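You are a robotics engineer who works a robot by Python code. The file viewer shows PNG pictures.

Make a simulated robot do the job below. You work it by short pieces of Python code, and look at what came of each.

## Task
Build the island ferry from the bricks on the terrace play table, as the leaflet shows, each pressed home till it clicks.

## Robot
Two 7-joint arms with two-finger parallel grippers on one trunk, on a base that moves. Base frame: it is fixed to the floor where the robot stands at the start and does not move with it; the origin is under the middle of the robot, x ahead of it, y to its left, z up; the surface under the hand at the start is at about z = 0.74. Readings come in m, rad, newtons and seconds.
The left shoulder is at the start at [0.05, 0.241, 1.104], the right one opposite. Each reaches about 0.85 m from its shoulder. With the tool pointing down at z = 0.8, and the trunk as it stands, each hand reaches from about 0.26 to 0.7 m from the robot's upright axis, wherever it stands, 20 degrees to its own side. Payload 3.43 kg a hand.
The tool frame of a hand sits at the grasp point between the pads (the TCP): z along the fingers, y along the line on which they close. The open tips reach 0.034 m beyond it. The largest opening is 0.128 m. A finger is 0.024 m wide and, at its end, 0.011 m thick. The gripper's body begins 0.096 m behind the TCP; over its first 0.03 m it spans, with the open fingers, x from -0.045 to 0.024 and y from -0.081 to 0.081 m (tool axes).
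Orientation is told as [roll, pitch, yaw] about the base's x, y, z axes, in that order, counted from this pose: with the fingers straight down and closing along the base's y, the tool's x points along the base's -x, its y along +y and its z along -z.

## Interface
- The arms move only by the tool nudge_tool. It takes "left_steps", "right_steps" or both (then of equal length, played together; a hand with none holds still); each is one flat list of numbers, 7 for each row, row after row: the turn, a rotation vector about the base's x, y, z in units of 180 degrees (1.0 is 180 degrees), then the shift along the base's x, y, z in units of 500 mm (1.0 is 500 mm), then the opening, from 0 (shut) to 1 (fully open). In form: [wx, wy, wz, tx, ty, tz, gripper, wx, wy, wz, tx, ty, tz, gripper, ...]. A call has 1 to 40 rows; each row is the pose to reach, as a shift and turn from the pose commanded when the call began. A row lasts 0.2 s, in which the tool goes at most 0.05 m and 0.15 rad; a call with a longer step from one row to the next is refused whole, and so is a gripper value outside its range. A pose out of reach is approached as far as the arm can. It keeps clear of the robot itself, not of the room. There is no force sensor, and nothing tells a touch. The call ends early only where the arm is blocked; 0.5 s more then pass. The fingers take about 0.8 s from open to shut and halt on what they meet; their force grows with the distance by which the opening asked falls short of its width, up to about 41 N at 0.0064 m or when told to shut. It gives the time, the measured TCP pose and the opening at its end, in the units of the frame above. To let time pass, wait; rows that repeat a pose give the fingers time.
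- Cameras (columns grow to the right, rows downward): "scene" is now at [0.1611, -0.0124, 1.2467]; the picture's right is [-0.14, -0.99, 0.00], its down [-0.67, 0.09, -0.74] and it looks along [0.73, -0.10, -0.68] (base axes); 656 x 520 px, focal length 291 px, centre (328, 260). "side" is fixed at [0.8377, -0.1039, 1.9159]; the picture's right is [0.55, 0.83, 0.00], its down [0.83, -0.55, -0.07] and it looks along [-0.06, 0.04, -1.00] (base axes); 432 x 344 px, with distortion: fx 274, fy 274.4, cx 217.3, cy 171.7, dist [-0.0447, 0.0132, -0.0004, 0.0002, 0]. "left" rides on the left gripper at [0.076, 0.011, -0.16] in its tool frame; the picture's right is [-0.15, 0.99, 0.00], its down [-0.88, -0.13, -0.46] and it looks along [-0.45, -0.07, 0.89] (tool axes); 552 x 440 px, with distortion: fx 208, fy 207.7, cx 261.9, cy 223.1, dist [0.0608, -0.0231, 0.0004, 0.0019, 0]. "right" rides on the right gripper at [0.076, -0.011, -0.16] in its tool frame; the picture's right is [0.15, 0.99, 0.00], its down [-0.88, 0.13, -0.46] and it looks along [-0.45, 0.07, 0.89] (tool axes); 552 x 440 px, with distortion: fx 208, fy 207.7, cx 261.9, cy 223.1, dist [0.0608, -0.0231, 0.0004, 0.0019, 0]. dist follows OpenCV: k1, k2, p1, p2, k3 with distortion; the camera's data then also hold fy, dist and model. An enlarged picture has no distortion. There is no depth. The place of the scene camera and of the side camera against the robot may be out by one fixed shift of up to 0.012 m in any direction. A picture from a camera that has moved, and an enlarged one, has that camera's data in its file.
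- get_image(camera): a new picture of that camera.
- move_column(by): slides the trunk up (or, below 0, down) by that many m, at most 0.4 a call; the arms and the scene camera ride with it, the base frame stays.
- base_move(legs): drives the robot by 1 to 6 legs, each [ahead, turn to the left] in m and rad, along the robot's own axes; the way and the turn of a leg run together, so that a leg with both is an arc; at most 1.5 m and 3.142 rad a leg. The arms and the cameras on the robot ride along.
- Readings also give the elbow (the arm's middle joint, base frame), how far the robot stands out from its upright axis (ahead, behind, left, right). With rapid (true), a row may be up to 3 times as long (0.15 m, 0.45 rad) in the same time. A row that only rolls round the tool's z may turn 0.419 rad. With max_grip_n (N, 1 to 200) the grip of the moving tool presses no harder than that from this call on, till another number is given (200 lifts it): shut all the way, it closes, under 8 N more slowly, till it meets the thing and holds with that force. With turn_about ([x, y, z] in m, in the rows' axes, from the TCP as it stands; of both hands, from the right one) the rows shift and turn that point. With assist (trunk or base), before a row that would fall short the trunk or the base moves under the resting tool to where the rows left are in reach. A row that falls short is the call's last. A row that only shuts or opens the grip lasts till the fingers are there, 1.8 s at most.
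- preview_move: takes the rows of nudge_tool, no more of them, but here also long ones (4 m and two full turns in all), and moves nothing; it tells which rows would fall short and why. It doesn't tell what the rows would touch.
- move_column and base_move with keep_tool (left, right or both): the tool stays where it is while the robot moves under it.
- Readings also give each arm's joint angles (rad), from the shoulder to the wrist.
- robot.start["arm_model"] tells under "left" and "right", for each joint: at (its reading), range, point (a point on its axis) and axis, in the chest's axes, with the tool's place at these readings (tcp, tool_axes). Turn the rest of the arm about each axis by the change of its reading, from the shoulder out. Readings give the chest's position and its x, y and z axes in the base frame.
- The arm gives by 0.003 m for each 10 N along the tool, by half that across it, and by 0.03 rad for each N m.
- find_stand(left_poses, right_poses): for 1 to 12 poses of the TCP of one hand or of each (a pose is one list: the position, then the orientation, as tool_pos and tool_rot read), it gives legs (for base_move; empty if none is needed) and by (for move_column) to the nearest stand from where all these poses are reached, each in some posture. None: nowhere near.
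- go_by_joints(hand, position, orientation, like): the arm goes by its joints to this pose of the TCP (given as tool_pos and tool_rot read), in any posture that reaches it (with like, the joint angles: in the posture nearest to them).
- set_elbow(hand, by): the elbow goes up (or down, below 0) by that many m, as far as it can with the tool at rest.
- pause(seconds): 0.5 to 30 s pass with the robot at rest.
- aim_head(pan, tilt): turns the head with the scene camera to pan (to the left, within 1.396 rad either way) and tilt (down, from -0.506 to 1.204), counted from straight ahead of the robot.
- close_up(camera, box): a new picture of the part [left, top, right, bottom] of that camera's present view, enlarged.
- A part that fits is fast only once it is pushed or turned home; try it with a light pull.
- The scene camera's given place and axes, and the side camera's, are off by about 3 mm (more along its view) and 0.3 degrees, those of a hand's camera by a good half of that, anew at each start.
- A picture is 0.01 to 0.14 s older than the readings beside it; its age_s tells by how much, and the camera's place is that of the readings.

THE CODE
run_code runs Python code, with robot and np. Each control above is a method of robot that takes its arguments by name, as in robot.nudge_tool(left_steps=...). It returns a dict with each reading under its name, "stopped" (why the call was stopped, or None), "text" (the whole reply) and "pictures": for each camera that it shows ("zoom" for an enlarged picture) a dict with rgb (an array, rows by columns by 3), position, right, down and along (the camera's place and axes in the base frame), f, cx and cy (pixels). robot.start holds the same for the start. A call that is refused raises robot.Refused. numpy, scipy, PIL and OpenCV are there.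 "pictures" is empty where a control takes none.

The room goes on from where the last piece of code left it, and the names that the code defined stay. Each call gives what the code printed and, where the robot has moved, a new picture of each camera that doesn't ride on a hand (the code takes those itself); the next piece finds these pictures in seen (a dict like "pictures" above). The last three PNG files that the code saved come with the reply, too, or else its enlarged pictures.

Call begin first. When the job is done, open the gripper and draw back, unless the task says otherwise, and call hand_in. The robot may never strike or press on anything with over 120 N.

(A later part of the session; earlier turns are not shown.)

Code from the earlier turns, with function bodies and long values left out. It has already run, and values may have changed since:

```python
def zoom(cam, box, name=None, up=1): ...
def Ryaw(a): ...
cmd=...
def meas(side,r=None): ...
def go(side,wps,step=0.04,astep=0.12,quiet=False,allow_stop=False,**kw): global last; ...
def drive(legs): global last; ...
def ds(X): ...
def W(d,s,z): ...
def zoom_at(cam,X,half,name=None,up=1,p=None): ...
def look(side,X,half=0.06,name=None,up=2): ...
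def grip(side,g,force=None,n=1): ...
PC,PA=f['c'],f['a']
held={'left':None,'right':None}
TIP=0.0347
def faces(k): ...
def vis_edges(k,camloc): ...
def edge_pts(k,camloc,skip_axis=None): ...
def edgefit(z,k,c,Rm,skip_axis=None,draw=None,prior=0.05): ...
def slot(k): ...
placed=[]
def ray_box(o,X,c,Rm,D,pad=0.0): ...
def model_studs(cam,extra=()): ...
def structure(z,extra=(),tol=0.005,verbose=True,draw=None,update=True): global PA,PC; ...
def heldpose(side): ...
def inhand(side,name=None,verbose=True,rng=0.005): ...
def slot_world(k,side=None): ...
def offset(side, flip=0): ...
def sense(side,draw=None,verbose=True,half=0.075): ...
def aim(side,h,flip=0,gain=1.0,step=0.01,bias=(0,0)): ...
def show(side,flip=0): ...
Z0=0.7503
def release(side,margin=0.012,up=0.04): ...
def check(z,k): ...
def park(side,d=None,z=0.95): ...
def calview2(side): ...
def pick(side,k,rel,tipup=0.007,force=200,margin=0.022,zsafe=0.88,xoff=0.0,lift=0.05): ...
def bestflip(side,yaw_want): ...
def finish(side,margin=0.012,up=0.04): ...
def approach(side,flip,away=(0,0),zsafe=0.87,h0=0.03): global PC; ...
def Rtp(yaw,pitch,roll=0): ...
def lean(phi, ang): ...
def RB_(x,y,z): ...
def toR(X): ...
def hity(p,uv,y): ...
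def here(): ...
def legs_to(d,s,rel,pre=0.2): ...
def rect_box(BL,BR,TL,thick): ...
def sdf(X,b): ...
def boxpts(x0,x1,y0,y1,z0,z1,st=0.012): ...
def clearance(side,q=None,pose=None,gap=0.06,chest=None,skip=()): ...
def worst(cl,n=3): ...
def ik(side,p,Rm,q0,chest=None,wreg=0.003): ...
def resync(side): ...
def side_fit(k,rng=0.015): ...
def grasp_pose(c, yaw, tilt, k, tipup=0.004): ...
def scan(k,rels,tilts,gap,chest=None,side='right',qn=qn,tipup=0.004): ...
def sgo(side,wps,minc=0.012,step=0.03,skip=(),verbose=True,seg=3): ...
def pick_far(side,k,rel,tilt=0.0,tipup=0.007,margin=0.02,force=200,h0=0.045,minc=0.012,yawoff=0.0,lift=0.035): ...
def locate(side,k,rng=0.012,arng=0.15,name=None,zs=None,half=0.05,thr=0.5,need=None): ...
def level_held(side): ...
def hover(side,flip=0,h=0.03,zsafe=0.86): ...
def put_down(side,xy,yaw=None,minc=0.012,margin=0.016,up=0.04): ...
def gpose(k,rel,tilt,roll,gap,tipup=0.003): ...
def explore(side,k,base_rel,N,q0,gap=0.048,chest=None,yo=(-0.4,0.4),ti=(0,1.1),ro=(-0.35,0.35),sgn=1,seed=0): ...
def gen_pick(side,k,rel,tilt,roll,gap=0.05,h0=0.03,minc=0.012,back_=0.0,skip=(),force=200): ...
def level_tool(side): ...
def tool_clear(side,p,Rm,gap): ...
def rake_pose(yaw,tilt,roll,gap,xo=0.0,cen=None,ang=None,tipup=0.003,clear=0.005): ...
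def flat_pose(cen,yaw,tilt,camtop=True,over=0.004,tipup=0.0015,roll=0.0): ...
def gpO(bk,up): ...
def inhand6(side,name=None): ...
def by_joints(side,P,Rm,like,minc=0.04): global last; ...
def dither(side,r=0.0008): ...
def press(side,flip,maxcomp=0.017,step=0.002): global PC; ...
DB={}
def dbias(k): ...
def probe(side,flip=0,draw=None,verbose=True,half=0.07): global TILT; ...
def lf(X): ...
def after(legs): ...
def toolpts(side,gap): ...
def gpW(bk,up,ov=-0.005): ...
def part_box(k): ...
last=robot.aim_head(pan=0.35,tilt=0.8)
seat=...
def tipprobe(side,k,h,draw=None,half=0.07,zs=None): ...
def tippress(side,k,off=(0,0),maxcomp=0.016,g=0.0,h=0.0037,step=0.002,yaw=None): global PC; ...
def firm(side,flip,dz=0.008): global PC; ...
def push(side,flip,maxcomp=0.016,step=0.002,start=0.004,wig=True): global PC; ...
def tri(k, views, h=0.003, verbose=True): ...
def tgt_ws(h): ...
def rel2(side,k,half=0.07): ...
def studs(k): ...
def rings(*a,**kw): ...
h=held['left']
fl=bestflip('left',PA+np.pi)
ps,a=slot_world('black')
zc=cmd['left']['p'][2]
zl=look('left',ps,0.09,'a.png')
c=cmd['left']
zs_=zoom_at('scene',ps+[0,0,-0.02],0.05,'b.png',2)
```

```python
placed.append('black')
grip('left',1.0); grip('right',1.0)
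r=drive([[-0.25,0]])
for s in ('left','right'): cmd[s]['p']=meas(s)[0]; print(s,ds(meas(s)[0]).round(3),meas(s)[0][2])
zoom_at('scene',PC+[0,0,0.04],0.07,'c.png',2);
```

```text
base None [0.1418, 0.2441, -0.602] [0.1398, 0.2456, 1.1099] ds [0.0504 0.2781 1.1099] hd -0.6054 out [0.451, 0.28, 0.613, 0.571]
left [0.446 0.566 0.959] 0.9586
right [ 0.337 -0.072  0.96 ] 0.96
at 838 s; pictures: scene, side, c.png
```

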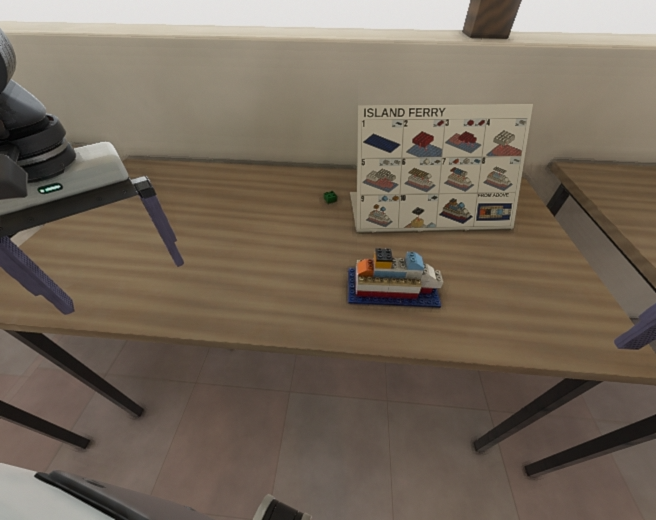

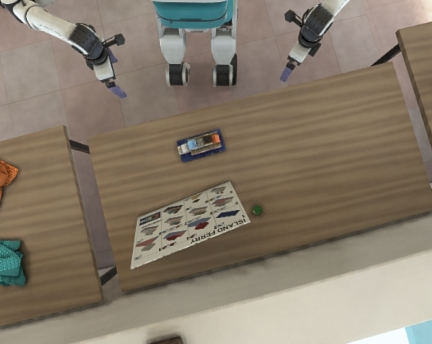

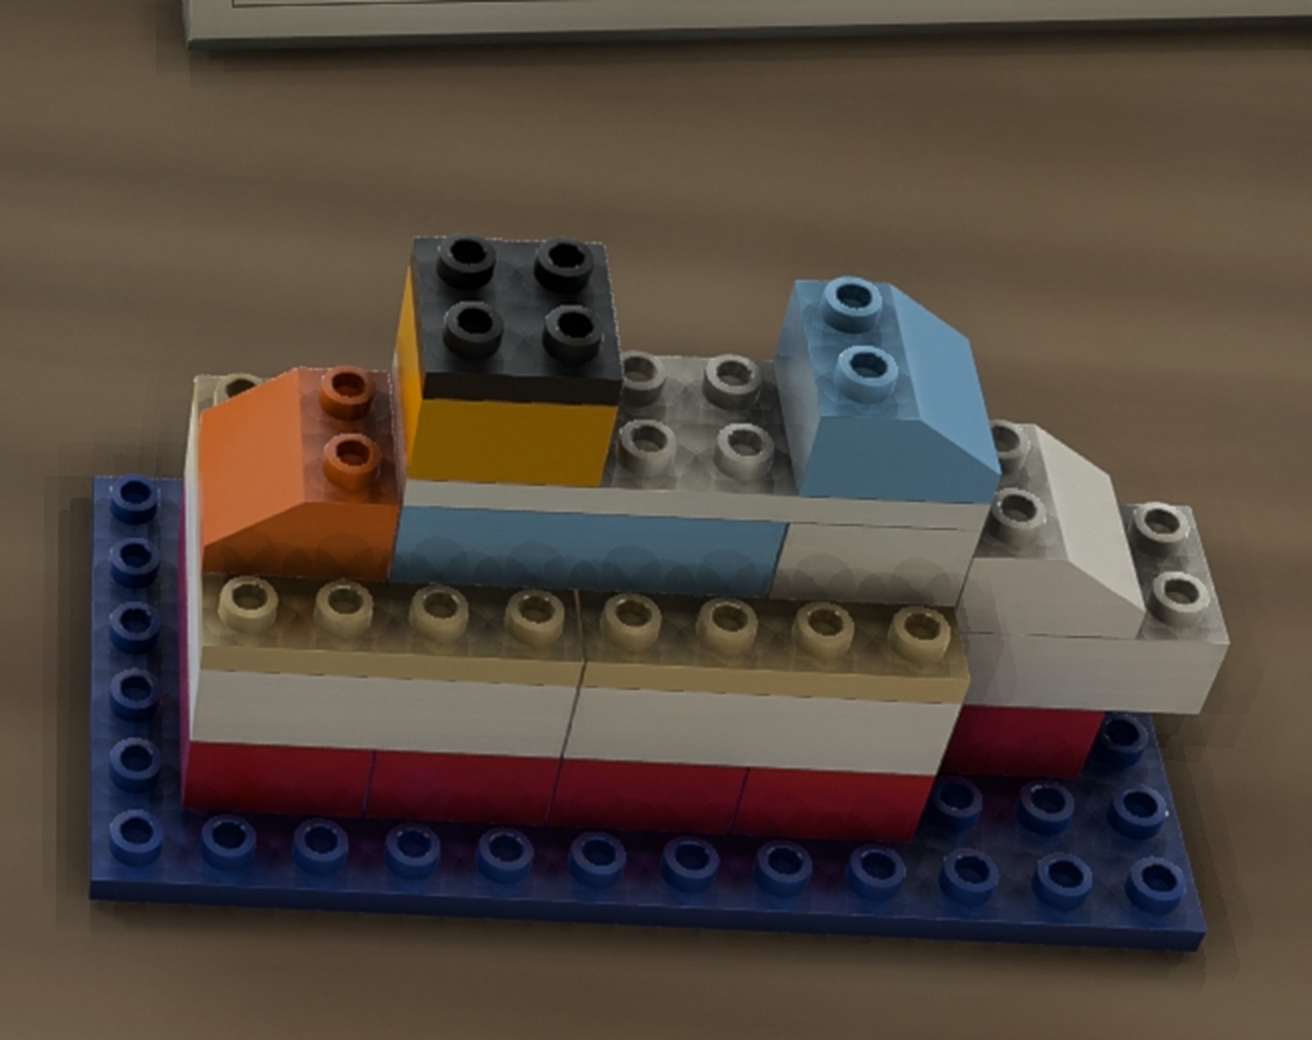

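```python
robot.pause(seconds=2)
zoom('scene',[358,103,446,173],'a.png',2)
zoom('scene',[425,170,525,235],'b.png',2)
zoom_at('side',PC+[0,0,0.04],0.12,'c.png',2);
```

```text
at 840 s; pictures: scene, side, a.png, b.png, c.png
```

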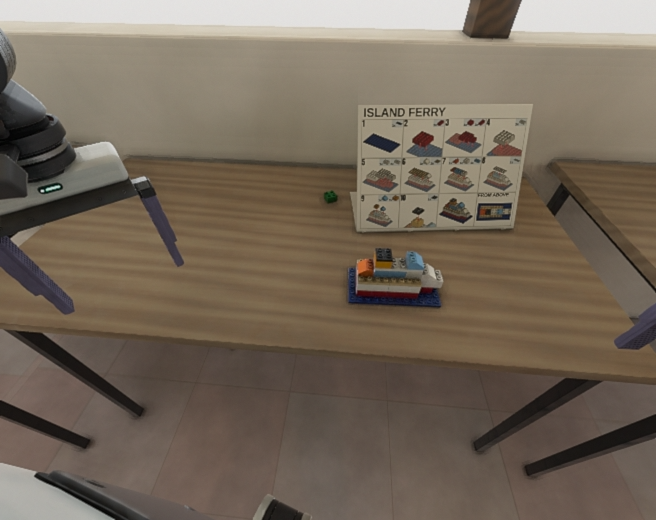

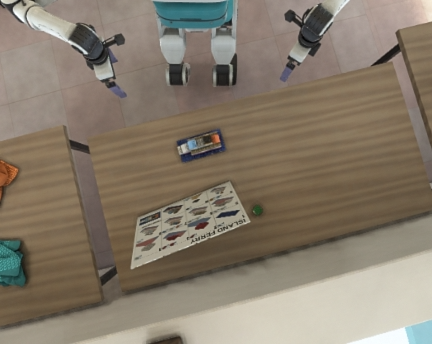

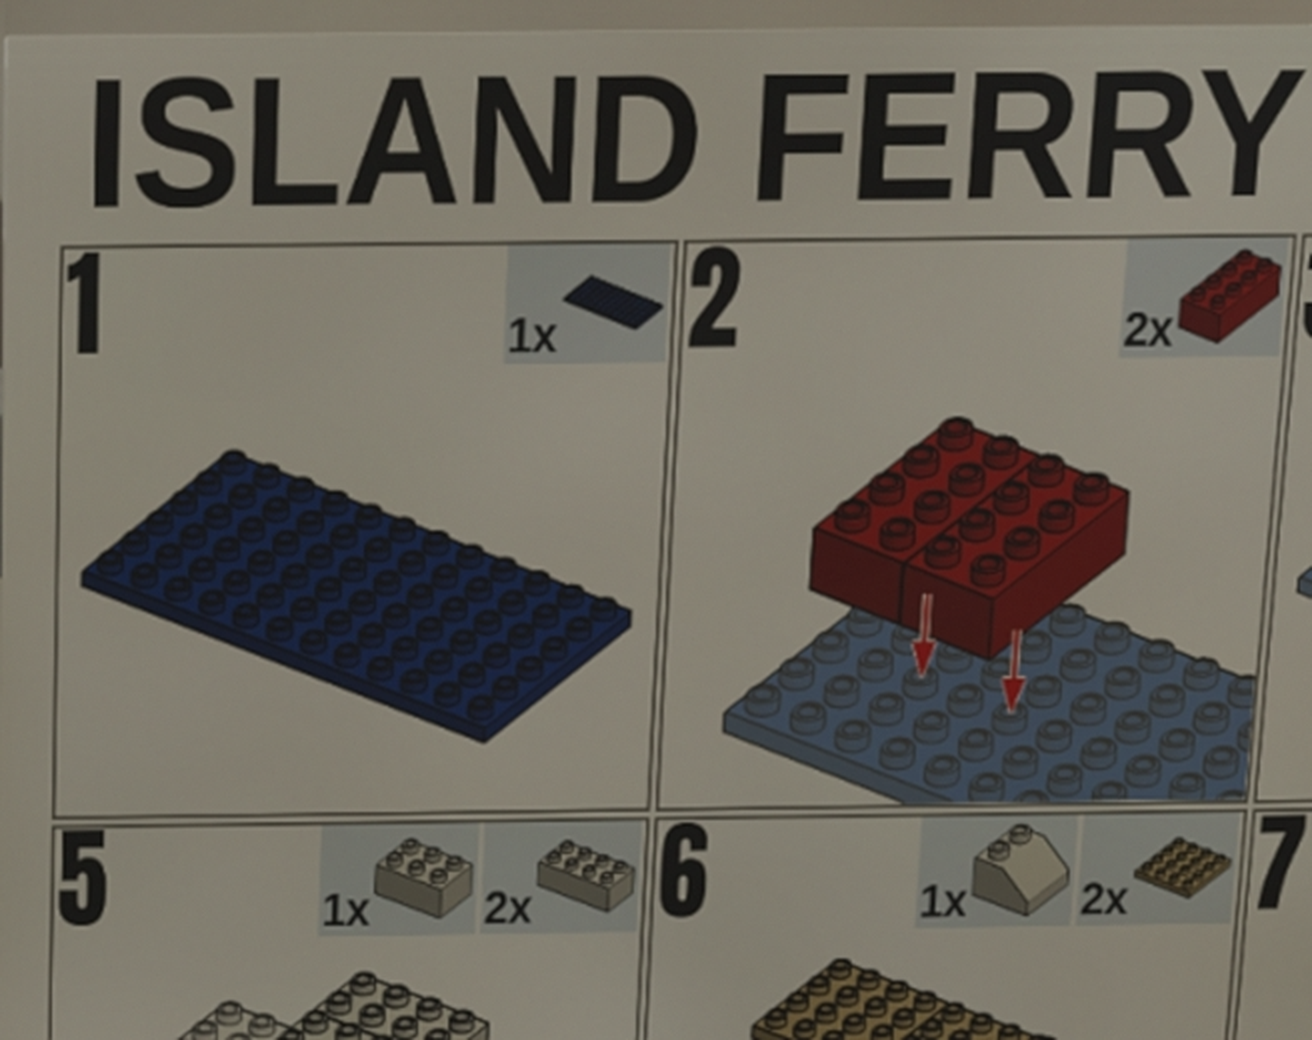

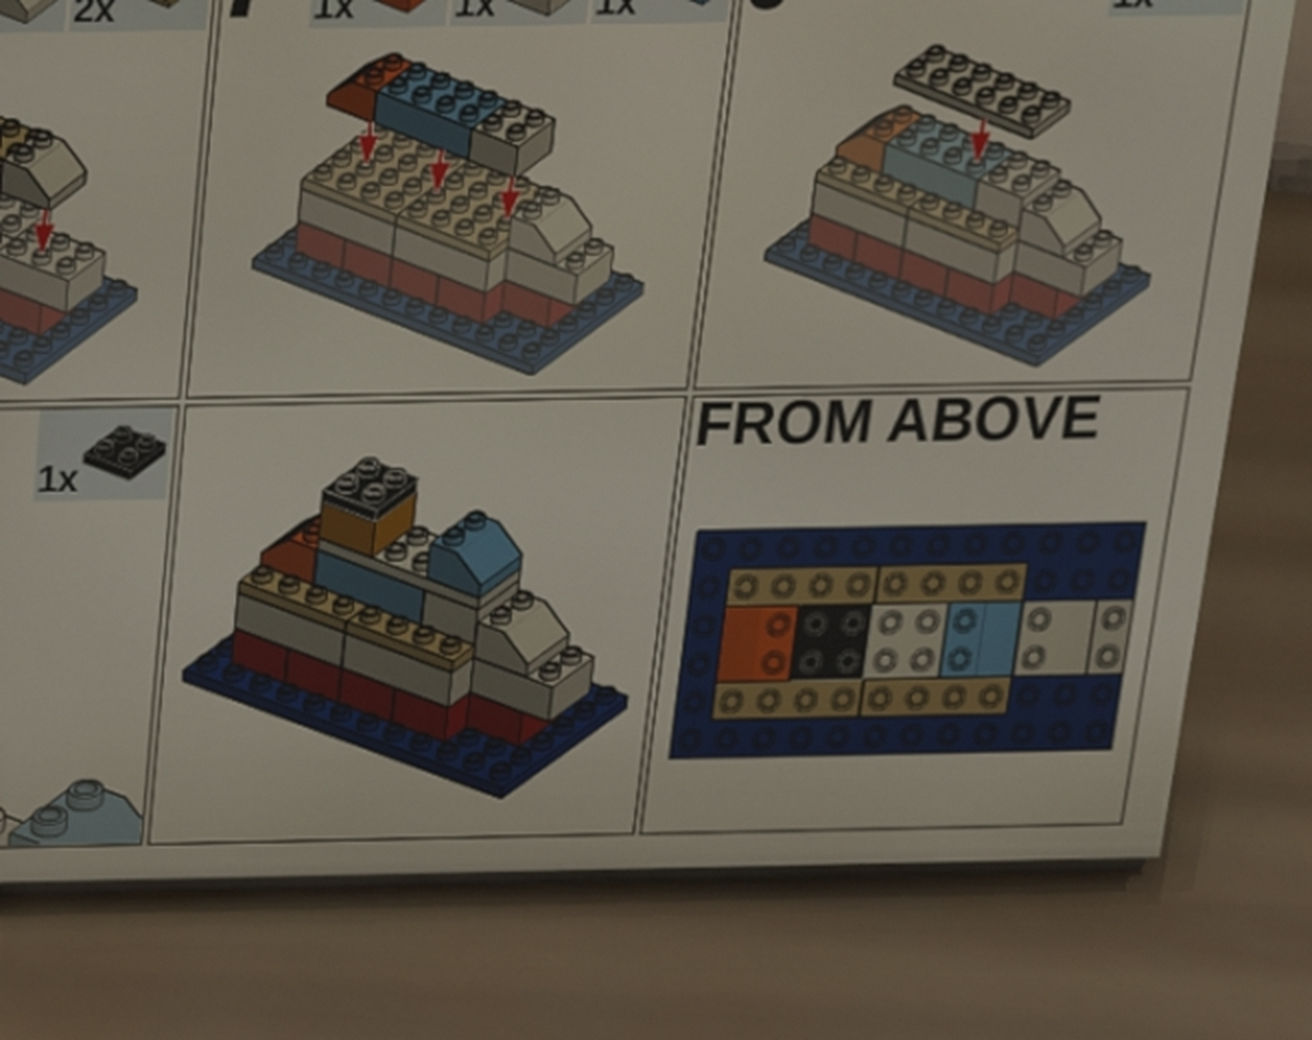

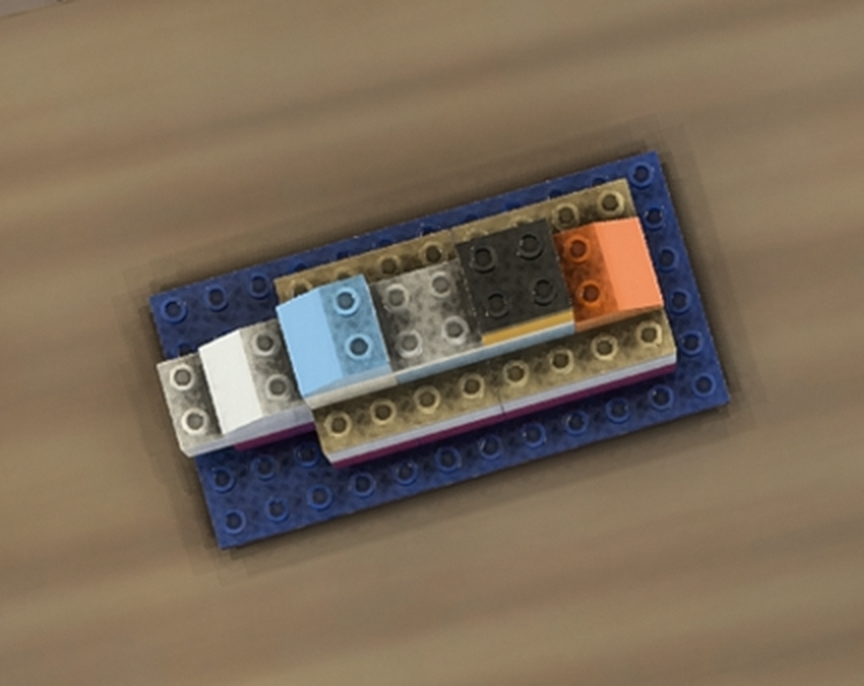

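Request:
hand_in()

```text
Handed in.
```

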